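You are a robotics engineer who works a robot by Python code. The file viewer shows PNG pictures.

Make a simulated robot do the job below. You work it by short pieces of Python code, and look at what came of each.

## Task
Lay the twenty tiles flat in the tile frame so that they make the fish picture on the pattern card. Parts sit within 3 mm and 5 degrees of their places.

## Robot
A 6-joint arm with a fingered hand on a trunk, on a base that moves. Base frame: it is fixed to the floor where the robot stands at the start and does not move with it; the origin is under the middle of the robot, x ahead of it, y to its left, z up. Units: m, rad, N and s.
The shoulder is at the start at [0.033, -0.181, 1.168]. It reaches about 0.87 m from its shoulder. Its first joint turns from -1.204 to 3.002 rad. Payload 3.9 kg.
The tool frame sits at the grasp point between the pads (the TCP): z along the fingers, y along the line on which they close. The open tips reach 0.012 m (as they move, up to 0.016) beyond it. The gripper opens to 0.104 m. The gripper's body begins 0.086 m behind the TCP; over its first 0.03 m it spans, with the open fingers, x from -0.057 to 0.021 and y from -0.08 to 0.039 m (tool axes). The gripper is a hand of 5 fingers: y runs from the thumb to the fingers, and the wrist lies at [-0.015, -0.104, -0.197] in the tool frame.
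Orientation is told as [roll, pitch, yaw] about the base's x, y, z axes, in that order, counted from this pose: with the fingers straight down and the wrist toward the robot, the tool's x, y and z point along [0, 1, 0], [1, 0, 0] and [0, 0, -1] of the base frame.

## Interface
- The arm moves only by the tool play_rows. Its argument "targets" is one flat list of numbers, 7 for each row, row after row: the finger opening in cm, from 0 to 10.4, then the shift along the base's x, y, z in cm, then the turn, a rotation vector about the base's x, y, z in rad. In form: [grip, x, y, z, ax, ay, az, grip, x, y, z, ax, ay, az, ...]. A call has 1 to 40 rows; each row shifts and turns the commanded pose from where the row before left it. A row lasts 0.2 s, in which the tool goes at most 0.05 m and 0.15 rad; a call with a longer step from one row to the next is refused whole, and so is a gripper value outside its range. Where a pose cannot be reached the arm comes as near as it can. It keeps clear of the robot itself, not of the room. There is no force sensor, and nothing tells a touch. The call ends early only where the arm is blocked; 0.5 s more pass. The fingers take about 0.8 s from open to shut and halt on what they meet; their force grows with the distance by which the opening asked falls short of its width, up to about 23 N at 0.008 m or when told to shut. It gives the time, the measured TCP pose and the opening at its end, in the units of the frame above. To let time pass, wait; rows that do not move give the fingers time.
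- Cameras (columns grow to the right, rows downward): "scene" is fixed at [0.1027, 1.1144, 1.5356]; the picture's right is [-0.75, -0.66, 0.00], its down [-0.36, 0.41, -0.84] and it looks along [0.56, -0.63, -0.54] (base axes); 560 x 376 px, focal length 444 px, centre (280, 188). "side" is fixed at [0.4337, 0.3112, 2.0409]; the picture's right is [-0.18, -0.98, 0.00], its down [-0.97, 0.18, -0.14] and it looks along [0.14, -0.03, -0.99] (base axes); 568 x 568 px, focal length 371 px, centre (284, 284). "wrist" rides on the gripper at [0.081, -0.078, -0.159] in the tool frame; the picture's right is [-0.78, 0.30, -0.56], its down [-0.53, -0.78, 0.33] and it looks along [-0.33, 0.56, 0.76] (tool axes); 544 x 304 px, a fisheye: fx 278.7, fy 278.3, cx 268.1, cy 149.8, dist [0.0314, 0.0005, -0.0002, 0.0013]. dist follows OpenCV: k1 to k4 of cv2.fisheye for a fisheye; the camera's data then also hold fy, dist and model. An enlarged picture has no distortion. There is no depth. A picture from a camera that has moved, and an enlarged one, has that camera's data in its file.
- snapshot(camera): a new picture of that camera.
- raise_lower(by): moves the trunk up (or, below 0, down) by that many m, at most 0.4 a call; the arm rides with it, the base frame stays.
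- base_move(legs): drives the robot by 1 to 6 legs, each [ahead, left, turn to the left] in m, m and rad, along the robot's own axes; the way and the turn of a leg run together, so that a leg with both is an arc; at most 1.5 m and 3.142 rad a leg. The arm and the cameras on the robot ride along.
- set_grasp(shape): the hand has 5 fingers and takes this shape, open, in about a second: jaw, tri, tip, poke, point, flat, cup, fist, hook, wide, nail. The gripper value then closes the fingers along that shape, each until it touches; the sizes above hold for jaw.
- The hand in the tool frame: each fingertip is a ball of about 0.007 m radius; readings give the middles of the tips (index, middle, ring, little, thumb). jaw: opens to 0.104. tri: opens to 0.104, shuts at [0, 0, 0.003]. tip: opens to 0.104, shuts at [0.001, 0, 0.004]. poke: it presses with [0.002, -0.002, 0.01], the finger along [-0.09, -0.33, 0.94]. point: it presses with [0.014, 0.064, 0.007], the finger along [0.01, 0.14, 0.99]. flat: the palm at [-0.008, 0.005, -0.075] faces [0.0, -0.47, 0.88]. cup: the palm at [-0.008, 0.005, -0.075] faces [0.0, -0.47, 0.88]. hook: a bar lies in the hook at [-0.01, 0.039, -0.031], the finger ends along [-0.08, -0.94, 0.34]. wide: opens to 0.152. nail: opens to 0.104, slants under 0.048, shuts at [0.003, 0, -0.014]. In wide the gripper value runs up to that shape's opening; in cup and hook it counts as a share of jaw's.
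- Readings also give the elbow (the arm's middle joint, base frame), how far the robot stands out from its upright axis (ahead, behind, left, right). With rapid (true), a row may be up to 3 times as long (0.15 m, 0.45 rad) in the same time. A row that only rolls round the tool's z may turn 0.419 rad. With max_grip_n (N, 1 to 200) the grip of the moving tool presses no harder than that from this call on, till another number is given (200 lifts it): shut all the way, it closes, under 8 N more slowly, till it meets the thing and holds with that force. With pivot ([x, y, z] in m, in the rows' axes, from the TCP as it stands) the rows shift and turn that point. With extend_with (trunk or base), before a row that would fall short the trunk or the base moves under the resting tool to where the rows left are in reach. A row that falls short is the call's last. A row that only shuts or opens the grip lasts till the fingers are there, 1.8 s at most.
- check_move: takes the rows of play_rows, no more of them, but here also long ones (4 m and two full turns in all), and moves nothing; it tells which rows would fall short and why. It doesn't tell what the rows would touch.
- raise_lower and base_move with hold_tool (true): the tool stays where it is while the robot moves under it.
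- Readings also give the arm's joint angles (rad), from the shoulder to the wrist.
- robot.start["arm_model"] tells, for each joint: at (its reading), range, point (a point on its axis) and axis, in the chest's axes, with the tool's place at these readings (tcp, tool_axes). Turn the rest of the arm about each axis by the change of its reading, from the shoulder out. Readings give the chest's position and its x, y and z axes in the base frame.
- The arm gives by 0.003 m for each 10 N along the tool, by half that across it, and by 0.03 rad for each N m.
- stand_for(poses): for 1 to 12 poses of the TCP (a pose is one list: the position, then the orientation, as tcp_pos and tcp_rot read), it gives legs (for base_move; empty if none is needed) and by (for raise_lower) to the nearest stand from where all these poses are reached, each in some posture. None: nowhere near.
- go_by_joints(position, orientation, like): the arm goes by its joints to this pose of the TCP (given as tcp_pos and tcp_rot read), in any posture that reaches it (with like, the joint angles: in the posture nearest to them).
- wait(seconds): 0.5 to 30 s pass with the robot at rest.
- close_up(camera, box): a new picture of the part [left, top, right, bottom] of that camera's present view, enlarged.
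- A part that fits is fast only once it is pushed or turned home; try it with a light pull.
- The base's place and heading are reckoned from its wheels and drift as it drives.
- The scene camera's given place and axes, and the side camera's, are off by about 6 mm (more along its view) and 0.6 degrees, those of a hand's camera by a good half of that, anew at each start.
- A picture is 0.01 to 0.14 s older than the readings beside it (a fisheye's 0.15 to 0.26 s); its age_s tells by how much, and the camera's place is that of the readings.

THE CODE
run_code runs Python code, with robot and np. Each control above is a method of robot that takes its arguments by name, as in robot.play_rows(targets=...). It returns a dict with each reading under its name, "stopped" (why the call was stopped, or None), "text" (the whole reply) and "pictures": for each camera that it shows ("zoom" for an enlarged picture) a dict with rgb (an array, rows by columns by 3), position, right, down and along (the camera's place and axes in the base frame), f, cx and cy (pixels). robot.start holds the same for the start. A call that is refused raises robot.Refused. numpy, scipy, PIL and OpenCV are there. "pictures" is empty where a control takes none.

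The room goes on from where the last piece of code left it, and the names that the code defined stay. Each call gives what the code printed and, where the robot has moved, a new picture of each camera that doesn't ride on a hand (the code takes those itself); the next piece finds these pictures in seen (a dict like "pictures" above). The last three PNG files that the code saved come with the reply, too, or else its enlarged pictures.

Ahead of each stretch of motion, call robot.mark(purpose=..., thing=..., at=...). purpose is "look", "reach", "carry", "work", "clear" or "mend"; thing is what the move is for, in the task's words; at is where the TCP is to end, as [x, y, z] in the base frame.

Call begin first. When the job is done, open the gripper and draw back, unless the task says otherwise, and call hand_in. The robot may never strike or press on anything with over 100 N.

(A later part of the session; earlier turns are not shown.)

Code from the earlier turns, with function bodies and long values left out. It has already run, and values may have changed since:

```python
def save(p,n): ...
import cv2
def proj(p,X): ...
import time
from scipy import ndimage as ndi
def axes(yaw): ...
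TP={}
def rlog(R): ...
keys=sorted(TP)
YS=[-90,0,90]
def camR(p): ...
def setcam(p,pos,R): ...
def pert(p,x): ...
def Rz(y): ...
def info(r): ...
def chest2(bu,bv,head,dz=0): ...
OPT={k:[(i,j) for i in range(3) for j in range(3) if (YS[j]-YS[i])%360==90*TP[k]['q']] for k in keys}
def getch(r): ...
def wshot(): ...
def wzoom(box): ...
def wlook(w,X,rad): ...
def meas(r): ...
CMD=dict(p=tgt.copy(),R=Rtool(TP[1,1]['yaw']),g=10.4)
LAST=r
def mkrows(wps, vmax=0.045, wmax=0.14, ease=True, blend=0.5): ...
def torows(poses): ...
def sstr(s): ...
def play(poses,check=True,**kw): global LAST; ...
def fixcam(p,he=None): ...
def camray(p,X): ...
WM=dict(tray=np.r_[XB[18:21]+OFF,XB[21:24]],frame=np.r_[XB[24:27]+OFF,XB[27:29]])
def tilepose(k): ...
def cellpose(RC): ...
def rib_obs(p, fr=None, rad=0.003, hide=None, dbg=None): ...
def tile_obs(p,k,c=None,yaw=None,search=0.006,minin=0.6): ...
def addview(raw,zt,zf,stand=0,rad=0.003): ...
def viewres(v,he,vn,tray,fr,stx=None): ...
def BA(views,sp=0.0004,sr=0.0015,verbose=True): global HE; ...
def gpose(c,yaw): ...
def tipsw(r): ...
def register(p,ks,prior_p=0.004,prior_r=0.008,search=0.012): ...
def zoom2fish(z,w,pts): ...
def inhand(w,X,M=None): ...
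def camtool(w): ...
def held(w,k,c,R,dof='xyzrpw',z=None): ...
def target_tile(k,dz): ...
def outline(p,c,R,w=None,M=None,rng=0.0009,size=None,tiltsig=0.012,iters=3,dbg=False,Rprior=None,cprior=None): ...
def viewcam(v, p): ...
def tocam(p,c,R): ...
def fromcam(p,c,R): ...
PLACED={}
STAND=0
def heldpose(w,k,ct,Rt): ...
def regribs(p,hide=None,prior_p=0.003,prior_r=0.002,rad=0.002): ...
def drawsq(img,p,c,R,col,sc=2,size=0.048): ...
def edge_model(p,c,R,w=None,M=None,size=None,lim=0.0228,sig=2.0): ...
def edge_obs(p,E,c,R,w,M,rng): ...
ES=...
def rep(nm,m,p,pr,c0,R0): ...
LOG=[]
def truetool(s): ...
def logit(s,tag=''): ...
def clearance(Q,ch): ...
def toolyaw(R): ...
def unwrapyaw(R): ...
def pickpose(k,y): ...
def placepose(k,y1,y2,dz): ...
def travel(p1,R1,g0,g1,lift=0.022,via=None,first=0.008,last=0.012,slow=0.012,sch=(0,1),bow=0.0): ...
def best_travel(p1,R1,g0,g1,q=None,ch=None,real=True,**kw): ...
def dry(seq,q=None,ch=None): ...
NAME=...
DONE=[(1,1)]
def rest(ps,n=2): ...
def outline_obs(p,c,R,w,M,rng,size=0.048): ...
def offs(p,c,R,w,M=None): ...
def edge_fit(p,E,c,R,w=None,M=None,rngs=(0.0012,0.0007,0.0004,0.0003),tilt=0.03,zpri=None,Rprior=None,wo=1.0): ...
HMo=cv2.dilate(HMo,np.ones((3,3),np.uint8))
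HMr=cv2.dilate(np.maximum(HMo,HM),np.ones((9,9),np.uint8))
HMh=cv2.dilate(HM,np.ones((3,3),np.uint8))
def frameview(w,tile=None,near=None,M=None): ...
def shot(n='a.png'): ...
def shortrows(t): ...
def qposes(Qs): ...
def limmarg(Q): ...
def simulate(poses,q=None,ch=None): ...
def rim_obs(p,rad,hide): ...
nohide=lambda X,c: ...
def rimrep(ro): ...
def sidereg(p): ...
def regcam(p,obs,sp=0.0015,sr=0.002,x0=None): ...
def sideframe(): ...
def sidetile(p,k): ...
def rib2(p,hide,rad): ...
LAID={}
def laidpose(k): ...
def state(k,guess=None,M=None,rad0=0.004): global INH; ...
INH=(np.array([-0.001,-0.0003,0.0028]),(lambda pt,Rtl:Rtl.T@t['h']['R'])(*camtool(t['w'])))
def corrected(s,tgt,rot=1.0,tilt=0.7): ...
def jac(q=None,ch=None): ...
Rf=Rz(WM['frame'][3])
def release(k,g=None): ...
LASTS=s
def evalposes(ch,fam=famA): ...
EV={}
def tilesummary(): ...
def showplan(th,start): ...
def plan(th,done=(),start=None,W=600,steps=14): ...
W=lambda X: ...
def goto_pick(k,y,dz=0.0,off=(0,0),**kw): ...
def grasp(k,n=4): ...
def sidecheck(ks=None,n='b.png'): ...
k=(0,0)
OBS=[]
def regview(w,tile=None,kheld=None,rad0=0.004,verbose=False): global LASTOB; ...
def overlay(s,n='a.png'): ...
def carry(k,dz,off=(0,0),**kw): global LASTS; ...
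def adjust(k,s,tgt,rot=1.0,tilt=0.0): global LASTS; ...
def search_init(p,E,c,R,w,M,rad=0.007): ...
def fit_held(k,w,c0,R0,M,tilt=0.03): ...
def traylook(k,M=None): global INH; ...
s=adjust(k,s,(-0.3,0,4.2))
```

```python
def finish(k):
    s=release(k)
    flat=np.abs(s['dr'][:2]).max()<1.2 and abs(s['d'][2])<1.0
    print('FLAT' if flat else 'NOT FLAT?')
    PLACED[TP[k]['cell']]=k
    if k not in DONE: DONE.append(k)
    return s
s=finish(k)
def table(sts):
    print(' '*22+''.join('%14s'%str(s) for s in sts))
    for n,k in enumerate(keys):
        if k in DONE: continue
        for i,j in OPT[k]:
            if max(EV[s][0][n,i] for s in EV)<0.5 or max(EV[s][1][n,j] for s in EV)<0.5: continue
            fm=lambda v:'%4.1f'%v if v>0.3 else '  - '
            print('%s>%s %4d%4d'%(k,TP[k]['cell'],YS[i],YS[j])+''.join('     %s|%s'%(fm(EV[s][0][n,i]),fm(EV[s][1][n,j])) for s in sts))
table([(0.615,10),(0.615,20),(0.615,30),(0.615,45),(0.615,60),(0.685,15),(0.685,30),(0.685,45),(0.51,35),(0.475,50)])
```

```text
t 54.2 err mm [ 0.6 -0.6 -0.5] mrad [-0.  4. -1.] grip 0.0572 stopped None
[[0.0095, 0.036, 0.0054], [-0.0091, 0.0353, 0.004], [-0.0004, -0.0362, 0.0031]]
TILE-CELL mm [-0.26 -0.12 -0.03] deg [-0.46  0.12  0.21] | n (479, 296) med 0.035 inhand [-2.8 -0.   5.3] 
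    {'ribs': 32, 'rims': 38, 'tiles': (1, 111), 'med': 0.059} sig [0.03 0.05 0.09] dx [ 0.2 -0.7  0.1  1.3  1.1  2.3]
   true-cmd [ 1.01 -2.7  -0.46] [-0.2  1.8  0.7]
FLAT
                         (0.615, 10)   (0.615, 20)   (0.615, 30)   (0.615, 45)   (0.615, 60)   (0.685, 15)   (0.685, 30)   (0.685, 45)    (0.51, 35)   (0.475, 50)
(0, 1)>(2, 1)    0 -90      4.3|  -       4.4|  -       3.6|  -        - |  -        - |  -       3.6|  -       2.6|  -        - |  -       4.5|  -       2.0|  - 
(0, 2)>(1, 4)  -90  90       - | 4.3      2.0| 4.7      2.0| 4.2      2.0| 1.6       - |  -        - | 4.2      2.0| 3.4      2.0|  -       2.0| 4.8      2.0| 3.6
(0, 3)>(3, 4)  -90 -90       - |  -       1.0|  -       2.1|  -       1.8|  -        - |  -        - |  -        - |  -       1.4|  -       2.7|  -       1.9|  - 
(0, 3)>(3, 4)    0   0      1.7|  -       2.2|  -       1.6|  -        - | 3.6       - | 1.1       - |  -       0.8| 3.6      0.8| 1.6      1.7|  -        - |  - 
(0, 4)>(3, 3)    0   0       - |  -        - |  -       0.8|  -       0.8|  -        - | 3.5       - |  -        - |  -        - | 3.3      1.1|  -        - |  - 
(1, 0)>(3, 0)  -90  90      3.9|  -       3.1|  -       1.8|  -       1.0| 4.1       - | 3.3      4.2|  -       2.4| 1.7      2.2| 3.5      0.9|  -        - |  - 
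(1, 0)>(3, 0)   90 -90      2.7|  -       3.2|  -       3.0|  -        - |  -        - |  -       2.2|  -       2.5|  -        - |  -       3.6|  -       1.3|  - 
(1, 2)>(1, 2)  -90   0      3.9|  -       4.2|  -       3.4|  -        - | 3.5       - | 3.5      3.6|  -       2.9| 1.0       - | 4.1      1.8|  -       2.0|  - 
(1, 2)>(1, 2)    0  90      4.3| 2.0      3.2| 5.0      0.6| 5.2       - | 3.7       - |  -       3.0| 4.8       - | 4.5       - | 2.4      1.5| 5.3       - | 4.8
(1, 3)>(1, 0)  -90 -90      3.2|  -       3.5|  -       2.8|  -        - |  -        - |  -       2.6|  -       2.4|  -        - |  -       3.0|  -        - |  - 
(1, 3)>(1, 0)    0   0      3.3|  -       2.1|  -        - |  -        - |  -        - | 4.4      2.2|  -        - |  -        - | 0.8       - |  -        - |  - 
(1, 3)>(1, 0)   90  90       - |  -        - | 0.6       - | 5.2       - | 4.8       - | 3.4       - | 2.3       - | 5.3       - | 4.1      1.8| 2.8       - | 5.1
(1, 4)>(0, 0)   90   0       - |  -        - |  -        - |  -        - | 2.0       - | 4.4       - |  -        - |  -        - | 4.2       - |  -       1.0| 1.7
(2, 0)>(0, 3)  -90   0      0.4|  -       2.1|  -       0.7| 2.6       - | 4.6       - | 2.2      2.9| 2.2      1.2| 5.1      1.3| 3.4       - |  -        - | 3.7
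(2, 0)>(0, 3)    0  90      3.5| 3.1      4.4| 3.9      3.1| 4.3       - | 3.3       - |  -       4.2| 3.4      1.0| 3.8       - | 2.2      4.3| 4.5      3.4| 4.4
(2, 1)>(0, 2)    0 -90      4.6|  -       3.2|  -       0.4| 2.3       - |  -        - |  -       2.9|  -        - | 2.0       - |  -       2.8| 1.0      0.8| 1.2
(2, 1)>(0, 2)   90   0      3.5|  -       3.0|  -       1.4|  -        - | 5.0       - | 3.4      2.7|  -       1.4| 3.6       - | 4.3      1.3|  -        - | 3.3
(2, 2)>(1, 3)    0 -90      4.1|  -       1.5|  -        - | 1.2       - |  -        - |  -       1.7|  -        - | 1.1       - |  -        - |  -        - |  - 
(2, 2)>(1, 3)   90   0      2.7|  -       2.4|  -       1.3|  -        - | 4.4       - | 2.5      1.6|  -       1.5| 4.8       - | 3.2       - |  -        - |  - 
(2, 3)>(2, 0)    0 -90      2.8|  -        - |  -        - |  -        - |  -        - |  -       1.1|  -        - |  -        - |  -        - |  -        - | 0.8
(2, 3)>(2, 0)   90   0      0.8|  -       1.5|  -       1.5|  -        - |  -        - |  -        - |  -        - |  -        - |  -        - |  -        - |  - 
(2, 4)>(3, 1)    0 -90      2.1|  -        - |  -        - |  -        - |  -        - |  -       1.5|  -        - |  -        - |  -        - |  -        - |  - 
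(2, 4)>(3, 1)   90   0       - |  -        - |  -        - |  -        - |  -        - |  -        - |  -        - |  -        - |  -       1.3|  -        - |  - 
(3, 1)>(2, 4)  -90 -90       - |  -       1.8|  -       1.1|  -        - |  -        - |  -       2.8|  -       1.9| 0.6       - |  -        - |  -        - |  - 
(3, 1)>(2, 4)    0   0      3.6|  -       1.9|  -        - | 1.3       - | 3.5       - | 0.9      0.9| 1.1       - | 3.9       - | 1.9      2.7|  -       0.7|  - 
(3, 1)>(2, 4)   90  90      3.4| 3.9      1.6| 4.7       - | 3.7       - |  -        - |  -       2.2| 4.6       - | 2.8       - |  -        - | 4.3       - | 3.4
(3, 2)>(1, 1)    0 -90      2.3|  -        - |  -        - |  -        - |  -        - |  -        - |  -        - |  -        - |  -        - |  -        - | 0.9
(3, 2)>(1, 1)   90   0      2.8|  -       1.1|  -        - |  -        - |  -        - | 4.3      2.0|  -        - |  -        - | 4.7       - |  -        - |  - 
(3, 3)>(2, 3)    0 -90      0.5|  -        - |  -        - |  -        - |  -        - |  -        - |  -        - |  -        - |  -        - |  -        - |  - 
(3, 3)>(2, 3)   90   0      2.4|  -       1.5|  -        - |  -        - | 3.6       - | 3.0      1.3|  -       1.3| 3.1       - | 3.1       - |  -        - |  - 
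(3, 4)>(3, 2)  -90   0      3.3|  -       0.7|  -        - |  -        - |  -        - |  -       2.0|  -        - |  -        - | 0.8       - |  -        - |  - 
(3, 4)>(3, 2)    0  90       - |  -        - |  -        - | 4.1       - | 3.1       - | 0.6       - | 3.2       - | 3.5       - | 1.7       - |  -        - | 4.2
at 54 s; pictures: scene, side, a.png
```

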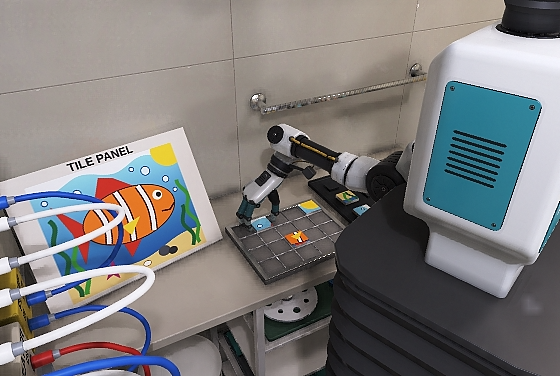

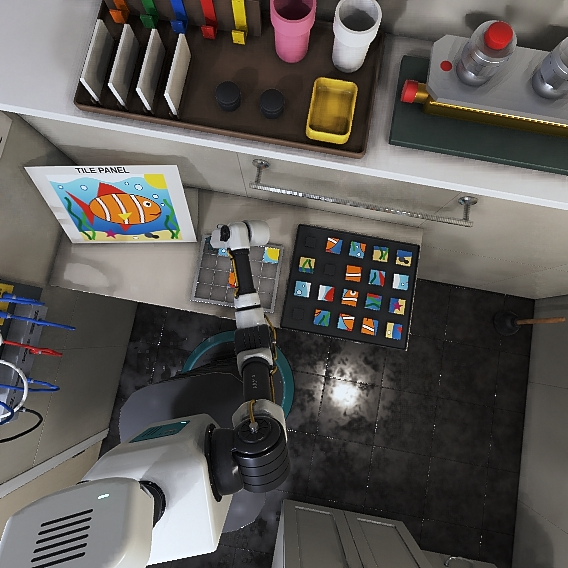

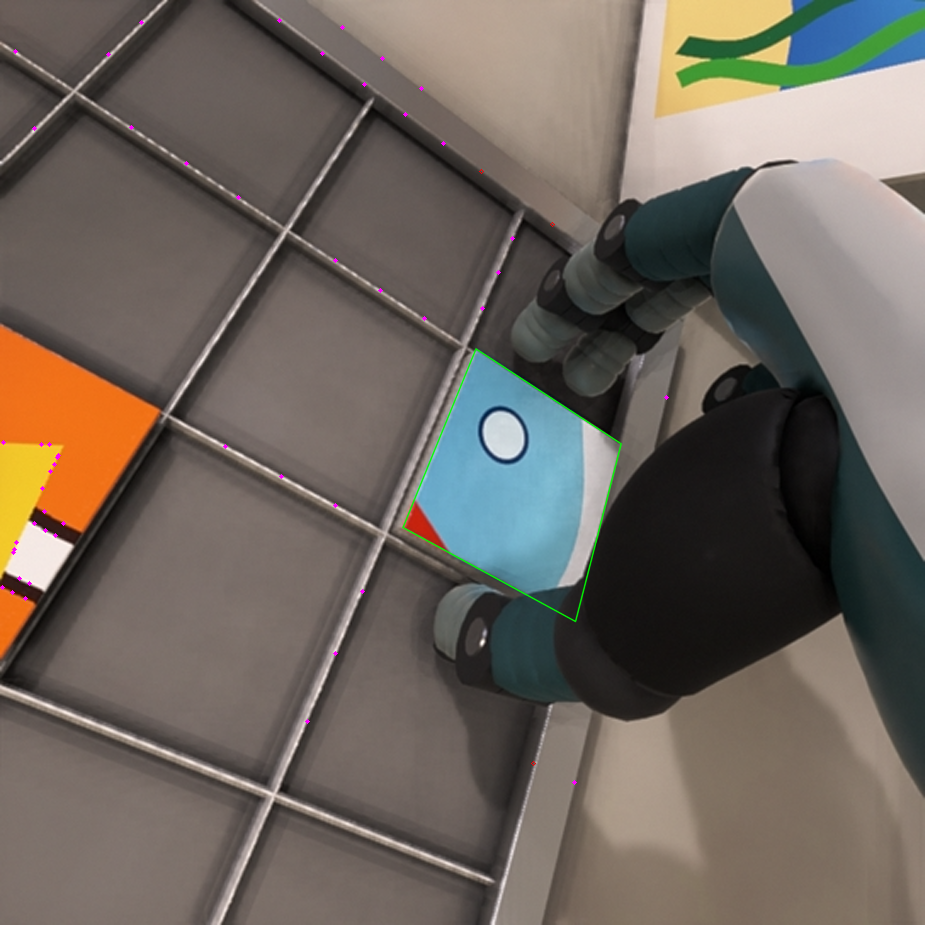

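```python
t0=time.time();EV0=EV;EV={}
for s_,e in EV0.items(): EV[s_+(0.022,)]=e
for bu in (-0.03,-0.08):
    for bv in np.arange(0.37,0.73,0.07):
        for h in range(0,66,5):
            EV[(float(round(bv,3)),h,bu)]=evalposes(chest2(bu,bv,np.radians(h)))
print(time.time()-t0,len(EV))
for s_ in EV:
    n=keys.index((0,2))
    if 1.1<EV[s_][0][n,0]<2: EV[s_][0][n,0]=2.0
tilesummary()
```

```text
22.31920886039734 360
(0, 1) (2, 1) best same 2.0 ((0.58, 35, -0.08), 0, -90) [(0, -90, '5.3', '2.6'), (90, 0, '-0.0', '5.3')]
(0, 2) (1, 4) best same 2.0 ((0.72, 35, 0.022), -90, 90) [(-90, 90, '2.0', '5.3'), (90, -90, '-0.1', '4.0')]
(0, 3) (3, 4) best same 1.5 ((0.65, 30, 0.022), 0, 0) [(-90, -90, '2.7', '3.3'), (0, 0, '5.2', '5.1'), (90, 90, '-1.4', '5.3')]
(0, 4) (3, 3) best same 0.4 ((0.51, 50, -0.08), 0, 0) [(-90, -90, '1.9', '2.5'), (0, 0, '4.9', '4.8'), (90, 90, '-2.4', '5.3')]
(1, 0) (3, 0) best same 3.7 ((0.72, 30, -0.03), -90, 90) [(-90, 90, '4.3', '5.4'), (90, -90, '4.8', '1.3')]
(1, 2) (1, 2) best same 3.9 ((0.615, 15, 0.022), 0, 90) [(-90, 0, '4.3', '5.3'), (0, 90, '5.4', '5.3')]
(1, 3) (1, 0) best same 2.3 ((0.65, 35, -0.03), -90, -90) [(-90, -90, '4.3', '2.4'), (0, 0, '5.3', '5.3'), (90, 90, '3.7', '5.3')]
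(1, 4) (0, 0) best same 1.0 ((0.475, 50, 0.022), 90, 0) [(0, -90, '5.4', '-1.2'), (90, 0, '2.9', '4.4')]
(2, 0) (0, 3) best same 4.5 ((0.72, 10, -0.03), -90, 0) [(-90, 0, '4.5', '5.3'), (0, 90, '5.3', '4.6')]
(2, 1) (0, 2) best same 3.1 ((0.51, 30, -0.08), 90, 0) [(0, -90, '5.4', '3.2'), (90, 0, '5.1', '5.3')]
(2, 2) (1, 3) best same 2.4 ((0.72, 15, -0.03), 0, -90) [(0, -90, '5.4', '3.3'), (90, 0, '5.1', '5.3')]
(2, 3) (2, 0) best same 1.0 ((0.72, 30, -0.08), 0, -90) [(0, -90, '5.4', '2.3'), (90, 0, '4.9', '5.3')]
(2, 4) (3, 1) best same 0.7 ((0.65, 35, -0.08), 0, -90) [(0, -90, '5.4', '1.3'), (90, 0, '4.1', '4.7')]
(3, 1) (2, 4) best same 4.4 ((0.72, 5, -0.08), 0, 0) [(-90, -90, '5.2', '4.0'), (0, 0, '5.2', '5.3'), (90, 90, '5.3', '5.3')]
(3, 2) (1, 1) best same 1.8 ((0.65, 25, -0.08), 90, 0) [(0, -90, '5.2', '2.6'), (90, 0, '5.0', '5.3')]
(3, 3) (2, 3) best same 1.5 ((0.72, 15, -0.08), 0, -90) [(0, -90, '5.2', '3.3'), (90, 0, '4.5', '5.3')]
(3, 4) (3, 2) best same 2.1 ((0.65, 10, -0.08), 0, 90) [(-90, 0, '5.4', '4.7'), (0, 90, '5.3', '5.3')]
at 54 s; pictures: none, as the robot has not moved
```

```python
t0=time.time()
for th in (0.75,1.1): showplan(th,(0.615,20,0.022))
print(time.time()-t0)
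```

```text
0.75 20 3.8 [((0.615, 20, 0.022), None), ((0.58, 35, -0.08), (0, 3)), ((0.475, 50, 0.022), None), ((0.65, 30, -0.08), (0, 4)), ((0.72, 30, -0.08), (2, 4))]
0.75 20 3.9 [((0.615, 20, 0.022), None), ((0.475, 50, 0.022), None), ((0.65, 30, -0.08), (0, 4)), ((0.72, 30, -0.08), (2, 4)), ((0.685, 30, 0.022), None)]
0.75 20 4.3 [((0.615, 20, 0.022), None), ((0.65, 30, -0.08), (3, 3)), ((0.51, 45, -0.08), (2, 4)), ((0.475, 50, 0.022), None), ((0.72, 25, -0.08), (0, 4))]
    (0.615, 20, 0.022) carried None here [((0, 2), (1, 4), [(-90, 90, 2.0)]), ((1, 2), (1, 2), [(0, 90, 3.2)]), ((2, 0), (0, 3), [(0, 90, 3.9)]), ((3, 1), (2, 4), [(90, 90, 1.6)])]
    (0.58, 35, -0.08) carried (0, 3) here [((0, 1), (2, 1), [(0, -90, 2.0)]), ((1, 0), (3, 0), [(-90, 90, 3.0)]), ((1, 3), (1, 0), [(0, 0, 1.3)]), ((2, 1), (0, 2), [(90, 0, 2.3)]), ((2, 2), (1, 3), [(90, 0, 1.7)]), ((3, 3), (2, 3), [(90, 0, 1.4)])]
    (0.475, 50, 0.022) carried None here [((1, 4), (0, 0), [(90, 0, 1.0)])]
    (0.65, 30, -0.08) carried (0, 4) here [((3, 2), (1, 1), [(90, 0, 1.6)])]
    (0.72, 30, -0.08) carried (2, 4) here [((2, 3), (2, 0), [(0, -90, 1.0)]), ((3, 4), (3, 2), [(-90, 0, 1.6)])]
1.1 20 4.0 [((0.615, 20, 0.022), None), ((0.65, 25, -0.08), (0, 3)), ((0.65, 30, -0.08), (2, 3)), ((0.72, 30, -0.08), (2, 4)), ((0.475, 40, 0.022), None), ((0.51, 40, -0.03), (1, 4)), ((0.65, 35, -0.03), (0, 4))]
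1.1 20 4.4 [((0.615, 20, 0.022), None), ((0.72, 15, -0.08), (0, 3)), ((0.65, 30, -0.08), (2, 3)), ((0.72, 30, -0.08), (2, 4)), ((0.475, 40, 0.022), None), ((0.51, 40, -0.03), (1, 4)), ((0.51, 50, -0.08), (0, 4))]
1.1 20 4.5 [((0.615, 20, 0.022), None), ((0.72, 15, -0.08), (0, 3)), ((0.65, 30, -0.08), (2, 3)), ((0.72, 30, -0.08), (2, 4)), ((0.44, 30, 0.022), None), ((0.44, 40, -0.03), (1, 4)), ((0.44, 60, -0.08), (0, 4))]
    (0.615, 20, 0.022) carried None here [((0, 2), (1, 4), [(-90, 90, 2.0)]), ((1, 2), (1, 2), [(0, 90, 3.2)]), ((2, 0), (0, 3), [(0, 90, 3.9)]), ((3, 1), (2, 4), [(90, 90, 1.6)])]
    (0.65, 25, -0.08) carried (0, 3) here [((1, 0), (3, 0), [(-90, 90, 2.2)]), ((2, 1), (0, 2), [(90, 0, 1.4)]), ((2, 2), (1, 3), [(0, -90, 2.1)]), ((3, 2), (1, 1), [(90, 0, 1.8)])]
    (0.65, 30, -0.08) carried (2, 3) here [((0, 1), (2, 1), [(0, -90, 2.0)]), ((1, 3), (1, 0), [(0, 0, 1.3)])]
    (0.72, 30, -0.08) carried (2, 4) here [((3, 4), (3, 2), [(-90, 0, 1.6)])]
    (0.475, 40, 0.022) carried None here []
    (0.51, 40, -0.03) carried (1, 4) here []
    (0.65, 35, -0.03) carried (0, 4) here [((3, 3), (2, 3), [(90, 0, 1.3)])]
23.8107647895813
at 54 s; pictures: none, as the robot has not moved
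```

```python
def table(sts):
    for s in sts:
        if s not in EV: EV[s]=evalposes(chest2(s[2],s[0],np.radians(s[1])))
    print(' '*22+''.join('%17s'%('%.3f,%d,%.2f'%s) for s in sts))
    for n,k in enumerate(keys):
        if k in DONE: continue
        for i,j in OPT[k]:
            if max(EV[s][0][n,i] for s in sts)<0.5 or max(EV[s][1][n,j] for s in sts)<0.5: continue
            fm=lambda v:'%4.1f'%v if v>0.3 else '  - '
            print('%s>%s %4d%4d'%(k,TP[k]['cell'],YS[i],YS[j])+''.join('        %s|%s'%(fm(EV[s][0][n,i]),fm(EV[s][1][n,j])) for s in sts))
table([(0.615,20,0.022),(0.58,35,-0.08),(0.615,30,-0.08),(0.65,30,-0.08),(0.72,30,-0.08),(0.475,50,0.022),(0.475,40,0.022),(0.51,40,-0.03)])
```

```text
0.615,20,0.02   0.580,35,-0.08   0.615,30,-0.08   0.650,30,-0.08   0.720,30,-0.08    0.475,50,0.02    0.475,40,0.02   0.510,40,-0.03
(0, 1)>(2, 1)    0 -90         4.4|  -          2.9| 2.0         2.4| 1.8         2.0| 2.3          - | 2.0         2.0|  -          4.2|  -          3.9| 0.7
(0, 2)>(1, 4)  -90  90         2.0| 4.7          - | 3.3          - | 3.0          - | 2.8          - | 2.3         2.0| 3.6         2.0| 4.7         2.0| 4.4
(0, 3)>(3, 4)  -90 -90         1.0|  -           - | 0.5          - | 1.2          - | 1.1          - | 1.1         1.9|  -          2.7|  -          2.0|  - 
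(0, 3)>(3, 4)    0   0         2.2|  -           - | 4.0          - | 4.5          - | 4.7          - | 3.8          - |  -          0.9|  -          1.6|  - 
(0, 4)>(3, 3)  -90 -90          - |  -           - | 0.7          - | 1.3          - | 1.2          - | 1.1         1.4|  -          1.9|  -           - |  - 
(0, 4)>(3, 3)    0   0          - |  -           - |  -           - |  -           - | 2.8          - | 4.5          - |  -           - |  -          1.1|  - 
(1, 0)>(3, 0)  -90  90         3.1|  -          3.0| 5.2         2.7| 5.2         2.7| 5.3         2.5| 5.1          - |  -           - |  -          1.4| 1.8
(1, 2)>(1, 2)  -90   0         4.2|  -          2.7| 4.9         2.2| 4.9         1.8| 5.1          - | 5.3         2.0|  -          1.2|  -          2.6| 0.9
(1, 2)>(1, 2)    0  90         3.2| 5.0         2.2| 3.5         2.5| 3.2         2.2| 3.2         1.4| 3.0          - | 4.8         1.0| 5.3         1.1| 4.6
(1, 3)>(1, 0)  -90 -90         3.5|  -          2.0|  -          1.0|  -           - |  -           - | 1.5          - |  -          2.6|  -          2.8|  - 
(1, 3)>(1, 0)    0   0         2.1|  -          1.4| 1.3         1.7| 0.3         1.3| 1.6          - | 4.9          - |  -           - |  -           - |  - 
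(1, 3)>(1, 0)   90  90          - | 0.6          - | 2.8          - | 2.6          - | 3.0          - | 3.3          - | 5.1         1.5| 3.9          - | 3.9
(1, 4)>(0, 0)   90   0          - |  -           - | 3.2          - | 3.2          - | 3.7          - | 4.4         1.0| 1.7         1.1|  -           - | 2.0
(2, 0)>(0, 3)  -90   0         2.1|  -          1.4| 4.8         2.1| 4.8         2.4| 5.0         3.2| 5.1          - | 3.7          - | 1.0          - | 5.0
(2, 0)>(0, 3)    0  90         4.4| 3.9         4.0| 1.8         4.2| 0.9         3.6| 0.8         2.2|  -          3.4| 4.4         4.3| 4.6         4.0| 3.6
(2, 1)>(0, 2)    0 -90         3.2|  -          2.1|  -          2.6|  -          1.9|  -          0.8| 0.8         0.8| 1.2         2.9|  -          2.1|  - 
(2, 1)>(0, 2)   90   0         3.0|  -          2.3| 4.5         2.2| 4.4         1.7| 4.7          - | 5.1          - | 3.3          - |  -          1.3| 4.7
(2, 2)>(1, 3)    0 -90         1.5|  -           - | 2.5         1.3| 2.5         0.9| 3.0         0.5| 3.1          - |  -           - | 0.7          - | 1.4
(2, 2)>(1, 3)   90   0         2.4|  -          1.7| 5.1         0.9| 5.1          - | 5.2          - | 5.2          - |  -           - |  -           - | 1.8
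(2, 3)>(2, 0)    0 -90          - |  -           - |  -          0.5|  -          0.5| 1.6         1.0| 2.3          - | 0.8          - |  -           - |  - 
(2, 4)>(3, 1)    0 -90          - |  -           - |  -          0.4|  -          1.3|  -           - | 1.3          - |  -           - |  -           - |  - 
(3, 1)>(2, 4)  -90 -90         1.8|  -          0.8| 1.3         1.5| 1.9         2.2| 1.9         2.5| 2.0          - |  -           - |  -           - |  - 
(3, 1)>(2, 4)    0   0         1.9|  -          0.7| 5.1         1.0| 5.2          - | 5.0          - | 4.4         0.7|  -          3.1|  -          2.1| 0.5
(3, 1)>(2, 4)   90  90         1.6| 4.7         1.0| 4.1         1.8| 4.0         1.7| 3.7         1.7| 3.1          - | 3.4          - | 4.2          - | 4.3
(3, 2)>(1, 1)   90   0         1.1|  -           - | 3.1         1.6| 2.4         1.6| 4.2          - | 5.1          - |  -           - |  -           - |  - 
(3, 3)>(2, 3)   90   0         1.5|  -          1.4| 2.5         1.3| 2.7          - | 5.0          - | 4.9          - |  -           - |  -           - |  - 
(3, 4)>(3, 2)  -90   0         0.7|  -           - |  -          1.2|  -          1.2|  -          1.6| 4.7          - |  -           - |  -           - |  - 
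(3, 4)>(3, 2)    0  90          - |  -           - | 5.0          - | 5.2          - | 4.9         0.7| 4.1          - | 4.2          - |  -           - | 4.8
at 54 s; pictures: none, as the robot has not moved
```

```python
k=(0,2); t=goto_pick(k,-90,lift=0.015,last=0.010,off=(-0.003,0)); sidecheck([(0,0)])
```

```text
27 err 0.000 lim 0.412 clear 0.010 sv 0.043 dq 0.177 ((0, 1), 0)
t 60.0 err mm [ 1.3 -0.9 -0.9] mrad [ 2. -3.  3.] grip 0.0572 stopped None
[[0.0095, 0.036, 0.0054], [-0.0091, 0.0353, 0.004], [-0.0004, -0.0362, 0.0031]]
tile in tool mm [ 0.7 -3.3  3.2] yaw -0.32 vs model [ 0.1  1.3 -0.4] n (939, 299) 939 med 0.046 read-cmd [ 2.  -0.8 -0.6]
side (0, 0) (0, 1) [-0.28 -0.23] 0.05 (493, 379) med 0.075
at 60 s; pictures: scene, side, c.png, b.png
```

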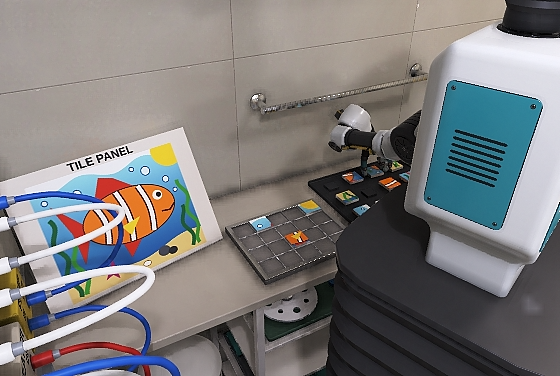

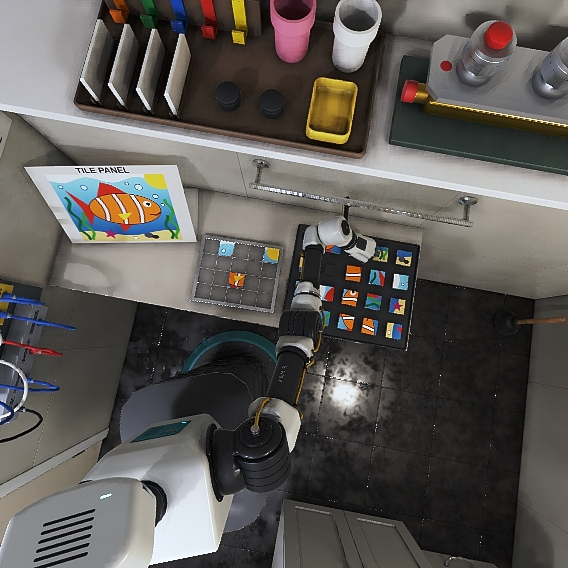

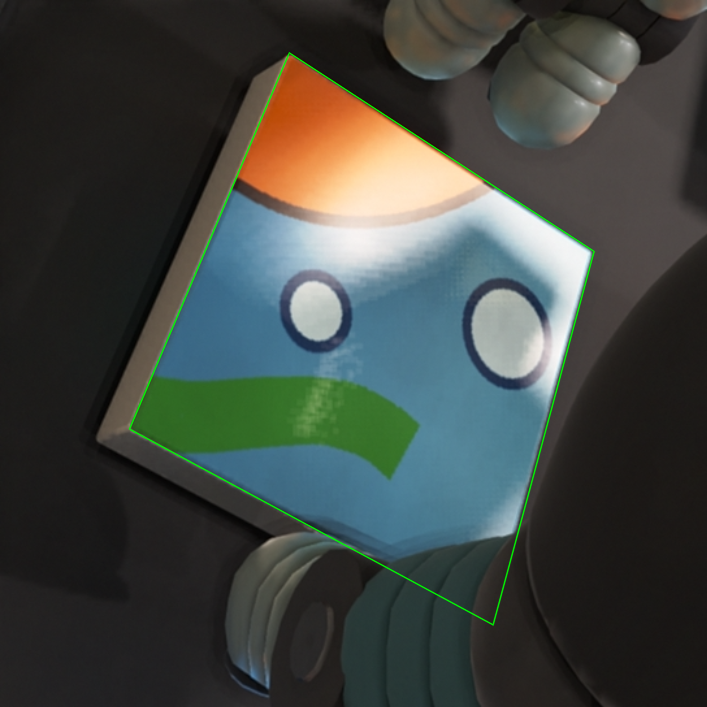

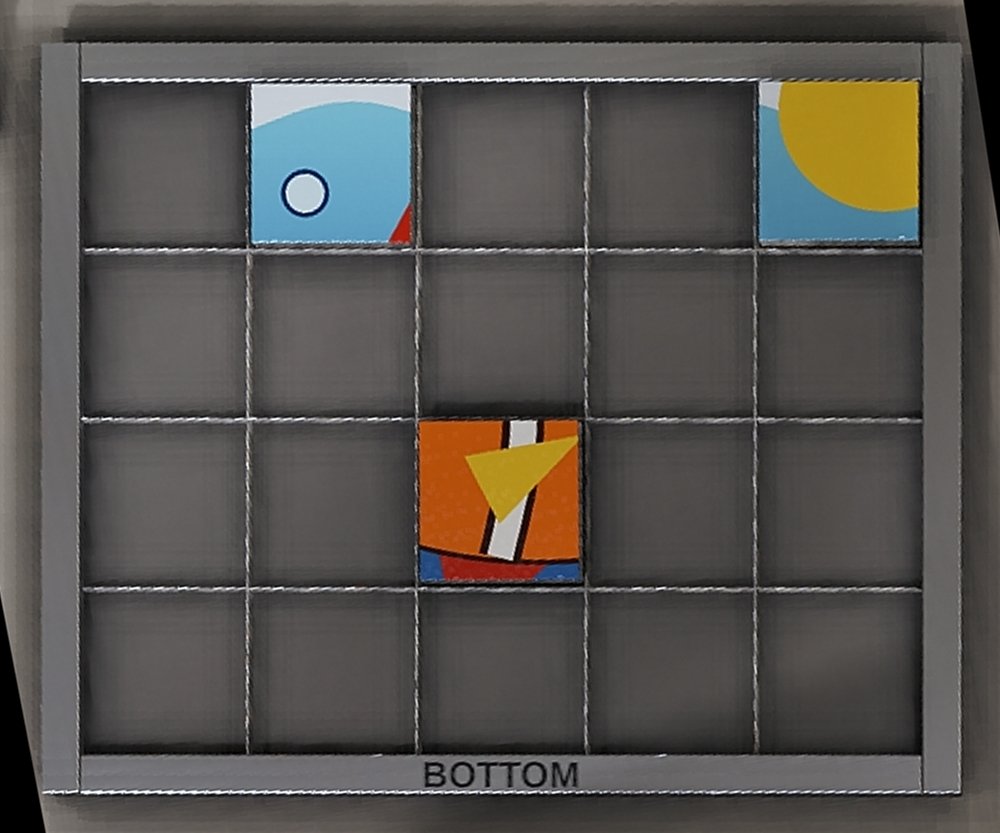

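```python
FF={90:np.array([-0.9,2.5,0.0]),0:np.array([0.,0,0]),-90:np.array([0.,0,0])}
def reltarget(k,y):
    R,C=TP[k]['cell']; nb=[(R-1,C),(R+1,C)] if y==0 else [(R,C-1),(R,C+1)]
    H=max(8.0 if c in PLACED else (4.8 if not(0<=c[0]<4 and 0<=c[1]<5) else 2.5) for c in nb)
    b=8+(INH[0][2]*1000-3.55)-6.5
    z=max(3.2,H-b+0.7)
    return np.array([-0.25*(R==0)+0.25*(R==3),-0.25*(C==0)+0.25*(C==4),z])
def okstate(s,tg): return np.abs(s['d'][:2]-tg[:2]).max()+abs(s['dr'][2])*0.42<0.62 and s['d'][2]<tg[2]+1.3 and np.abs(s['dr'][:2]).max()<1.5
def goodfit(s,k): return s['h']['n'][0]>0.55*len(ES[k]['P']) and s['h']['med']<0.07
def centre(k,y,s,n=3):
    tg=reltarget(k,y); print('target',tg)
    for i in range(n):
        assert goodfit(s,k) and np.abs(s['d'][:2]).max()<9 and np.abs(s['dr']).max()<4, 'odd fit'
        if okstate(s,tg): return s,True
        s=adjust(k,s,tg if s['d'][2]>tg[2]+0.8 or s['d'][2]<tg[2]-1.0 else np.r_[tg[:2],s['d'][2]],tilt=0.8 if np.abs(s['dr'][:2]).max()>1.3 else 0)
    return s,okstate(s,tg) and goodfit(s,k)
def deliver(k,y,**kw):
    tg=reltarget(k,y); ff=FF[y]
    s=carry(k,(max(7.5,tg[2]+3.5)+ff[2])/1000,off=(ff[:2]+tg[:2])/1000,**kw)
    s,ok=centre(k,y,s)
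    if ok: return finish(k)
    print('NOT CENTRED'); return s
t=grasp(k); assert 1.0<INH[0][2]*1000<5.0
s=deliver(k,90,lift=0.016)
```

```text
t 61.3 err mm [ 1.4 -0.6 -1.1] mrad [ 0. -2.  3.] grip 0.0448 stopped None
[[0.0078, 0.0284, 0.0042], [-0.0091, 0.0284, 0.0042], [0.0007, -0.0326, 0.0037]]
tile in tool mm [ 0.9 -0.4  1.3] yaw 0.32 vs model [ 0.2 -1.3  1.4] n (933, 183) 939 med 0.041 read-cmd [ 2.  -0.5 -0.7]
27 err 0.000 lim 0.502 clear 0.010 sv 0.048 dq 0.172 ((0, 1), 0)
t 67.2 err mm [-0.4 -1.7  0.7] mrad [ 2.  2. -0.] grip 0.0431 stopped None
[[0.0087, 0.0281, 0.0044], [-0.0088, 0.0267, 0.0036], [0.0019, -0.0314, 0.0036]]
TILE-CELL mm [-1.66 -2.5   9.81] deg [ 0.82  0.07 -1.76] | n (939, 222) med 0.039 inhand [ 1.7 -1.   1.6] 
    {'ribs': 22, 'rims': 41, 'tiles': (1, 111), 'med': 0.079} sig [0.11 0.09 0.19] dx [-2.  -0.5  1.2  0.2  1.5  0.9]
   true-cmd [ 0.04 -4.67  0.35] [3.  0.3 0.8]
target [0.     0.25   5.9738]
t 68.1 err mm [-0.9 -2.7  3.2] mrad [-4.  4.  4.] grip 0.044 stopped None
[[0.0087, 0.0281, 0.0044], [-0.0088, 0.0267, 0.0036], [0.0015, -0.0323, 0.0027]]
TILE-CELL mm [ 0.79 -0.04  8.25] deg [0.22 0.08 0.53] | n (939, 223) med 0.039 inhand [ 1.5 -1.   1.5] 
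    {'ribs': 24, 'rims': 45, 'tiles': (1, 111), 'med': 0.094} sig [0.1  0.09 0.18] dx [-1.8 -2.1  1.4  2.4  0.7 -0.5]
   true-cmd [ 0.65 -4.95  2.53] [-1.   0.9  4. ]
t 69.0 err mm [-0.6 -2.8  5. ] mrad [-11.   6.   6.] grip 0.044 stopped None
[[0.0087, 0.0281, 0.0044], [-0.0088, 0.0267, 0.0036], [0.0015, -0.0323, 0.0027]]
TILE-CELL mm [ 0.57 -0.03  8.05] deg [-0.48 -0.15  0.78] | n (939, 222) med 0.039 inhand [ 1.2 -1.2  1.3] 
    {'ribs': 25, 'rims': 46, 'tiles': (1, 111), 'med': 0.091} sig [0.1  0.09 0.17] dx [-1.7 -1.1 -0.1  2.4 -0.1  0.7]
   true-cmd [ 0.91 -5.04  4.45] [-10.1  -1.2   5.4]
t 69.9 err mm [ 1.6 -3.3  5.3] mrad [-12.   3.   3.] grip 0.044 stopped None
[[0.0087, 0.0271, 0.0041], [-0.0088, 0.0267, 0.0036], [0.0015, -0.0323, 0.0027]]
TILE-CELL mm [1.04 0.13 7.92] deg [-0.56 -0.35 -0.09] | n (939, 217) med 0.039 inhand [ 1.2 -1.5  1.3] 
    {'ribs': 27, 'rims': 46, 'tiles': (1, 111), 'med': 0.087} sig [0.1  0.08 0.17] dx [-0.  -0.7  0.5  2.4 -0.8  1.2]
   true-cmd [ 1.91 -4.83  6.36] [-10.7  -2.2   2.4]
NOT CENTRED
at 70 s; pictures: scene, side, c.png, a.png
```

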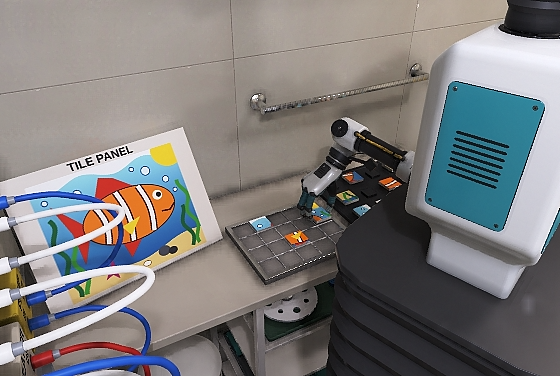

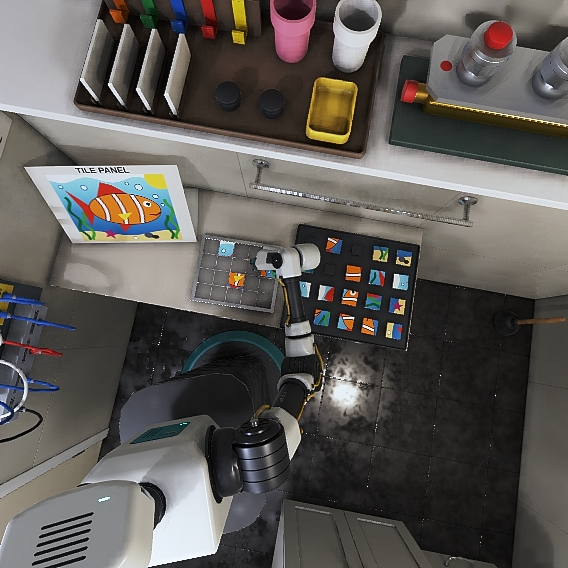

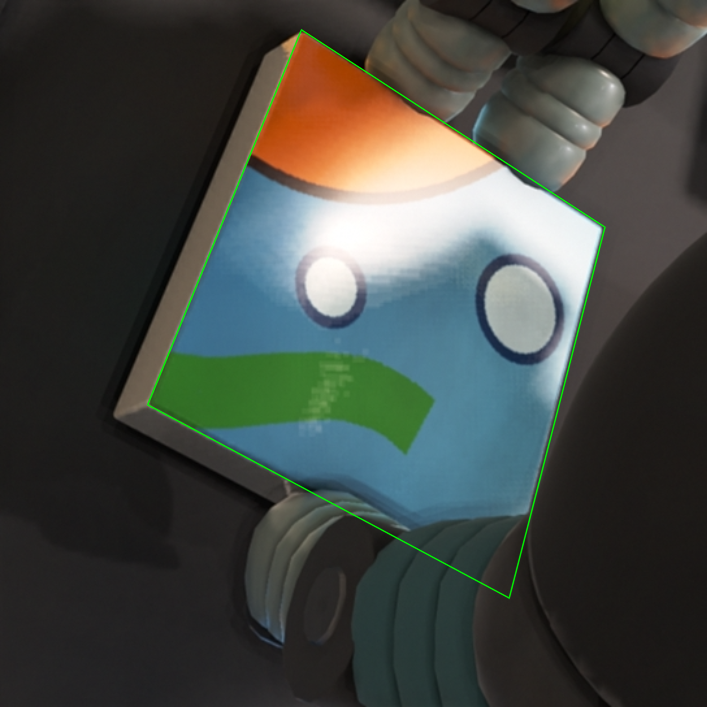

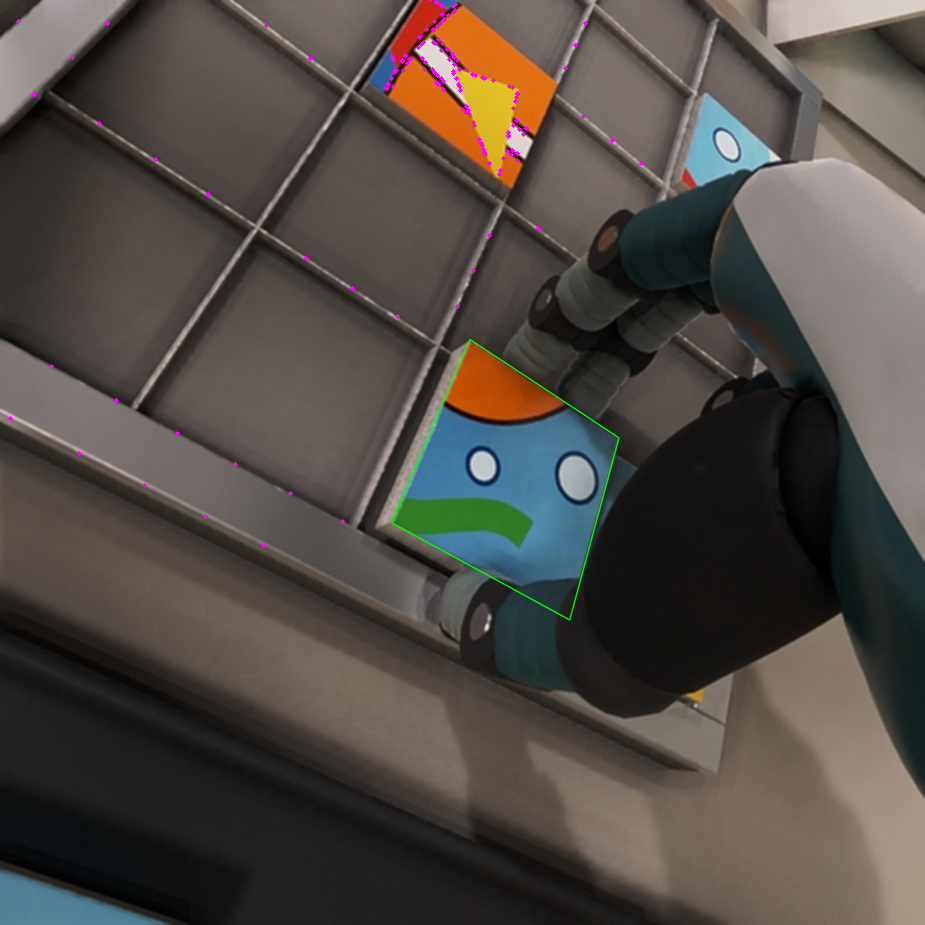

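```python
zs=robot.close_up(camera='scene',box=[280,185,280+560/7,185+376/7])['pictures']['zoom']; save(cv2.resize(zs['rgb'],None,fx=2,fy=2,interpolation=cv2.INTER_CUBIC),'a.png')
z=wzoom([205,200,295,290]); save(cv2.resize(z['rgb'],None,fx=1.6,fy=1.6,interpolation=cv2.INTER_CUBIC),'b.png')
info(LAST); print(np.linalg.inv(jac())@np.r_[Rf@LOG[-1][1]-Rf@LOG[-4][1],Rf@LOG[-1][2]-Rf@LOG[-4][2]])
```

```text
{'stopped': None, 'time': 69.9, 'tcp_pos': [0.6645, 0.3178, 0.8287], 'tcp_rot': [-0.01, -0.008, 1.242], 'grip_width': 0.044, 'shape': 'tri', 'fingertips': [[0.0087, 0.0271, 0.0041], [-0.0088, 0.0267, 0.0036], [-0.0252, -0.0052, -0.0629], [-0.0362, -0.0065, -0.0677], [0.0015, -0.0323, 0.0027]], 'joint angles': [0.204, 0.34, 0.0, 1.524, 0.949, -1.503, -1.229], 'elbow': [0.3364, 0.2805, 1.041], "joints allow a turn about the tool's z of": [1.396, -1.047], 'trunk travel left (down, up)': [-0.445, 0.012], 'robot x, y, heading': [0.2301, 0.5727, 0.004], 'stands out': [0.498, 0.313, 0.291, 0.408], 'chest position': [0.2002, 0.568, 1.3405], 'chest axes': [[1.0, 0.003, 0.0], [-0.003, 1.0, 0.0021], [0.0001, -0.0021, 1.0]]}
[  5.7123  -2.2343  16.0718 -16.5887 -17.6848  14.449 ]
at 70 s; pictures: a.png, b.png
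```

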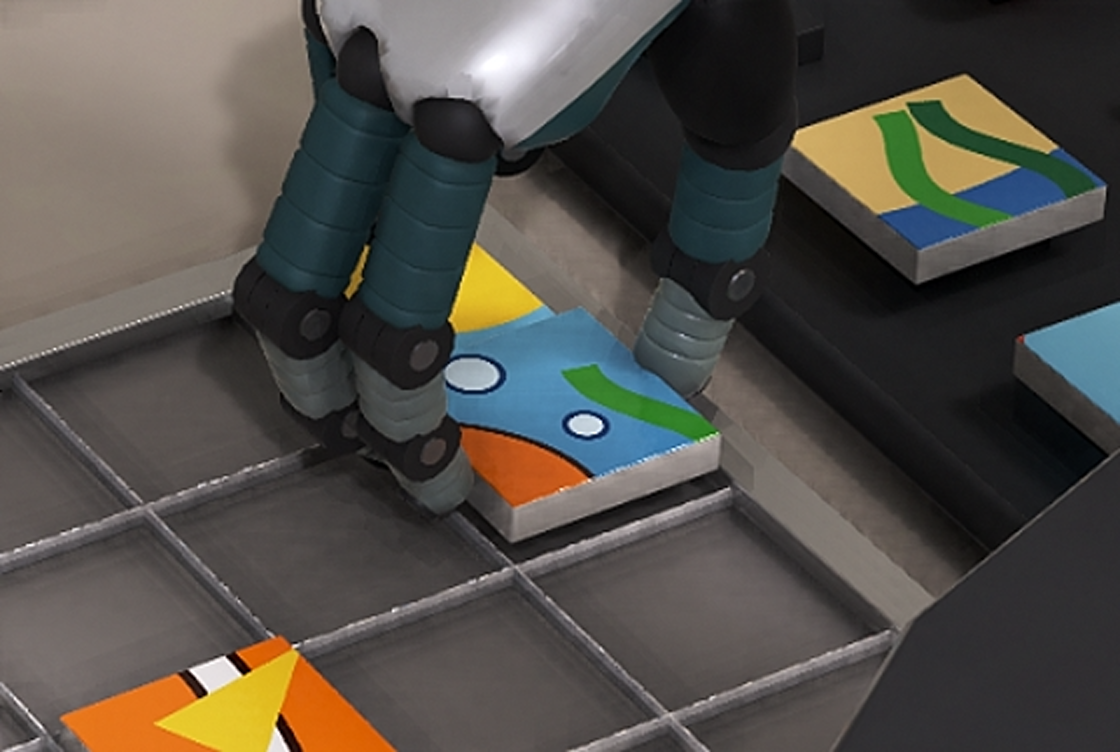

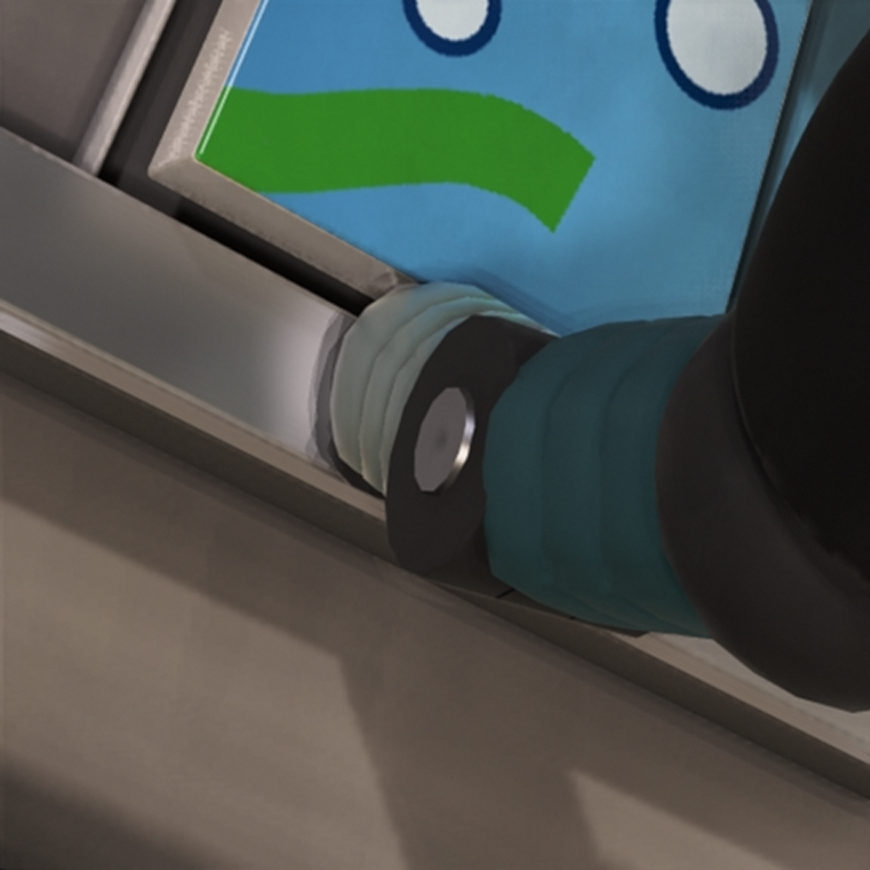

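```python
f,l=axes(WM['frame'][3])
pn=CMD['p']+(f*0.83-l*0.04+[0,0,6.7])/1000
r=play(rest([(pn,CMD['R'],0)],2)); s=state(k); logit(s,'adj'); overlay(s); LASTS=s
```

```text
t 70.7 err mm [ 1.  -2.   1.6] mrad [2. 6. 1.] grip 0.0437 stopped None
TILE-CELL mm [1.23 1.25 8.12] deg [ 0.    0.02 -0.16] | n (939, 222) med 0.040 inhand [ 1.2 -1.1  1.5] 
    {'ribs': 25, 'rims': 45, 'tiles': (1, 111), 'med': 0.084} sig [0.1  0.09 0.17] dx [ 0.2 -0.1  0.2 -0.9  0.   0.9]
   true-cmd [ 1.26 -4.13  0.09] [-1.4  3.8  1.9]
at 71 s; pictures: scene, side, a.png
```

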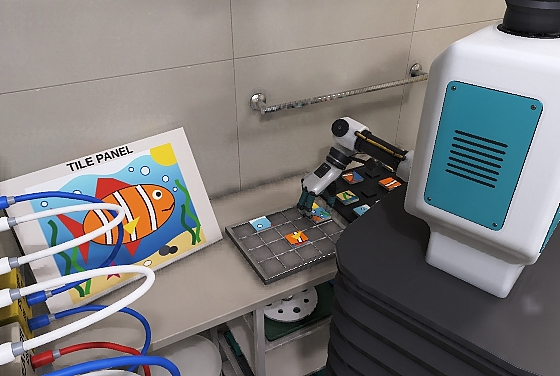

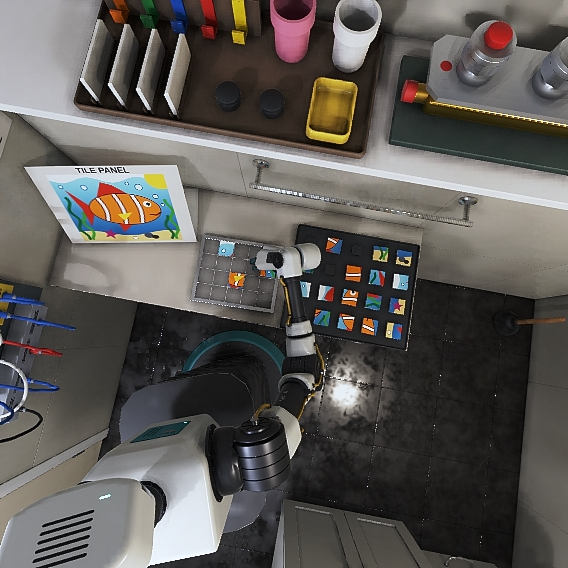

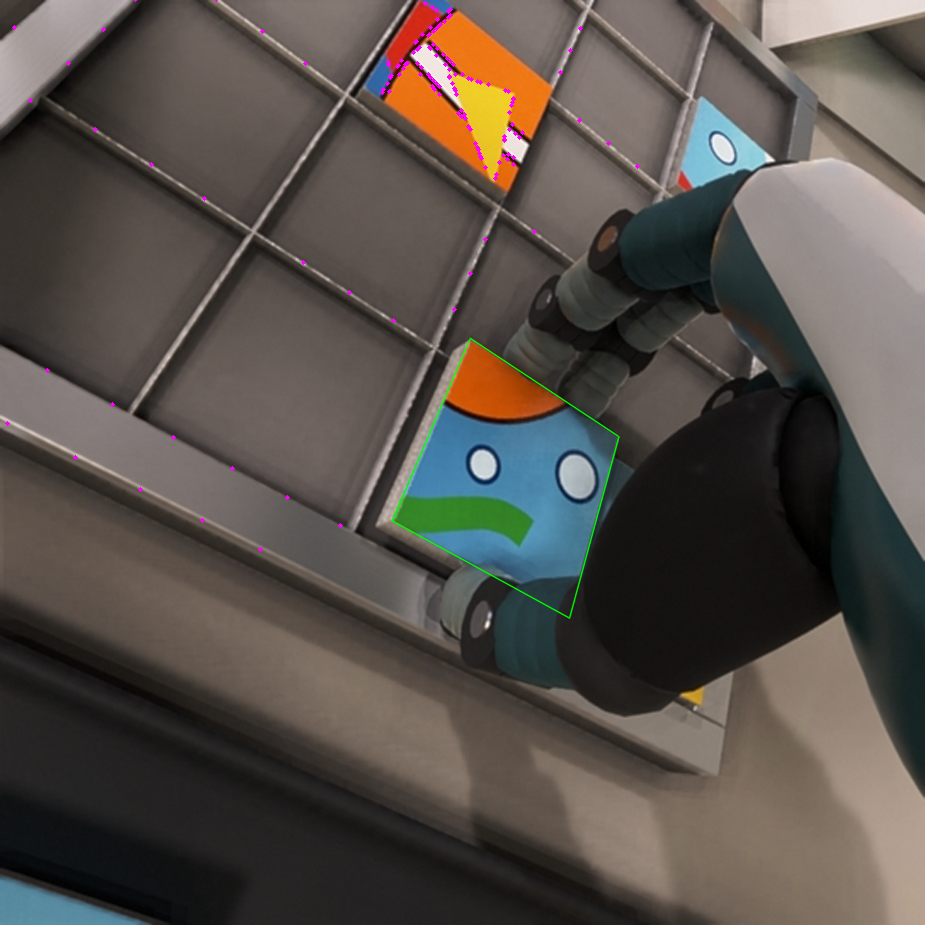

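```python
def reltarget(k,y):
    R,C=TP[k]['cell']; nb=[(R-1,C),(R+1,C)] if y==0 else [(R,C-1),(R,C+1)]
    H=max(8.0 if c in PLACED else (4.8 if not(0<=c[0]<4 and 0<=c[1]<5) else 0.8) for c in nb)
    b=8+INH[0][2]*1000-12.7
    z=max(3.6,H-b+1.0)
    return np.array([-0.25*(R==0)+0.25*(R==3),-0.25*(C==0)+0.25*(C==4),z])
tg=reltarget(k,90); print(tg)
s=adjust(k,s,tg)
if okstate(s,tg): s=finish(k)
```

```text
[0.     0.25   8.9738]
t 71.4 err mm [-0.1 -2.  -0.1] mrad [3. 4. 1.] grip 0.0437 stopped None
[[0.0087, 0.0271, 0.0041], [-0.0088, 0.0267, 0.0036], [0.0015, -0.0323, 0.0027]]
TILE-CELL mm [-0.56  0.44  8.87] deg [ 0.13  0.01 -0.12] | n (939, 222) med 0.038 inhand [ 1.2 -1.1  1.5] 
    {'ribs': 23, 'rims': 42, 'tiles': (1, 111), 'med': 0.089} sig [0.1  0.09 0.18] dx [-0.9 -1.  -0.1  2.7  0.5 -1.2]
   true-cmd [ 0.7  -3.91 -0.08] [0.9 3.8 1.8]
t 72.8 err mm [-0. -2. -0.] mrad [3. 4. 1.] grip 0.0559 stopped None
[[0.0087, 0.0348, 0.0041], [-0.0086, 0.0357, 0.0043], [-0.0004, -0.0362, 0.0028]]
TILE-CELL mm [ 0.22 -0.21  1.08] deg [-0.72  0.27  0.74] | n (939, 298) med 0.035 inhand [ 0.5 -2.   9.6] 
    {'ribs': 22, 'rims': 42, 'tiles': (1, 111), 'med': 0.081} sig [0.1  0.09 0.19] dx [-1.  -0.9 -0.   2.7  0.4 -1.2]
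   true-cmd [ 0.75 -3.87  0.25] [0.8 3.6 2. ]
NOT FLAT?
at 73 s; pictures: scene, side, a.png
```

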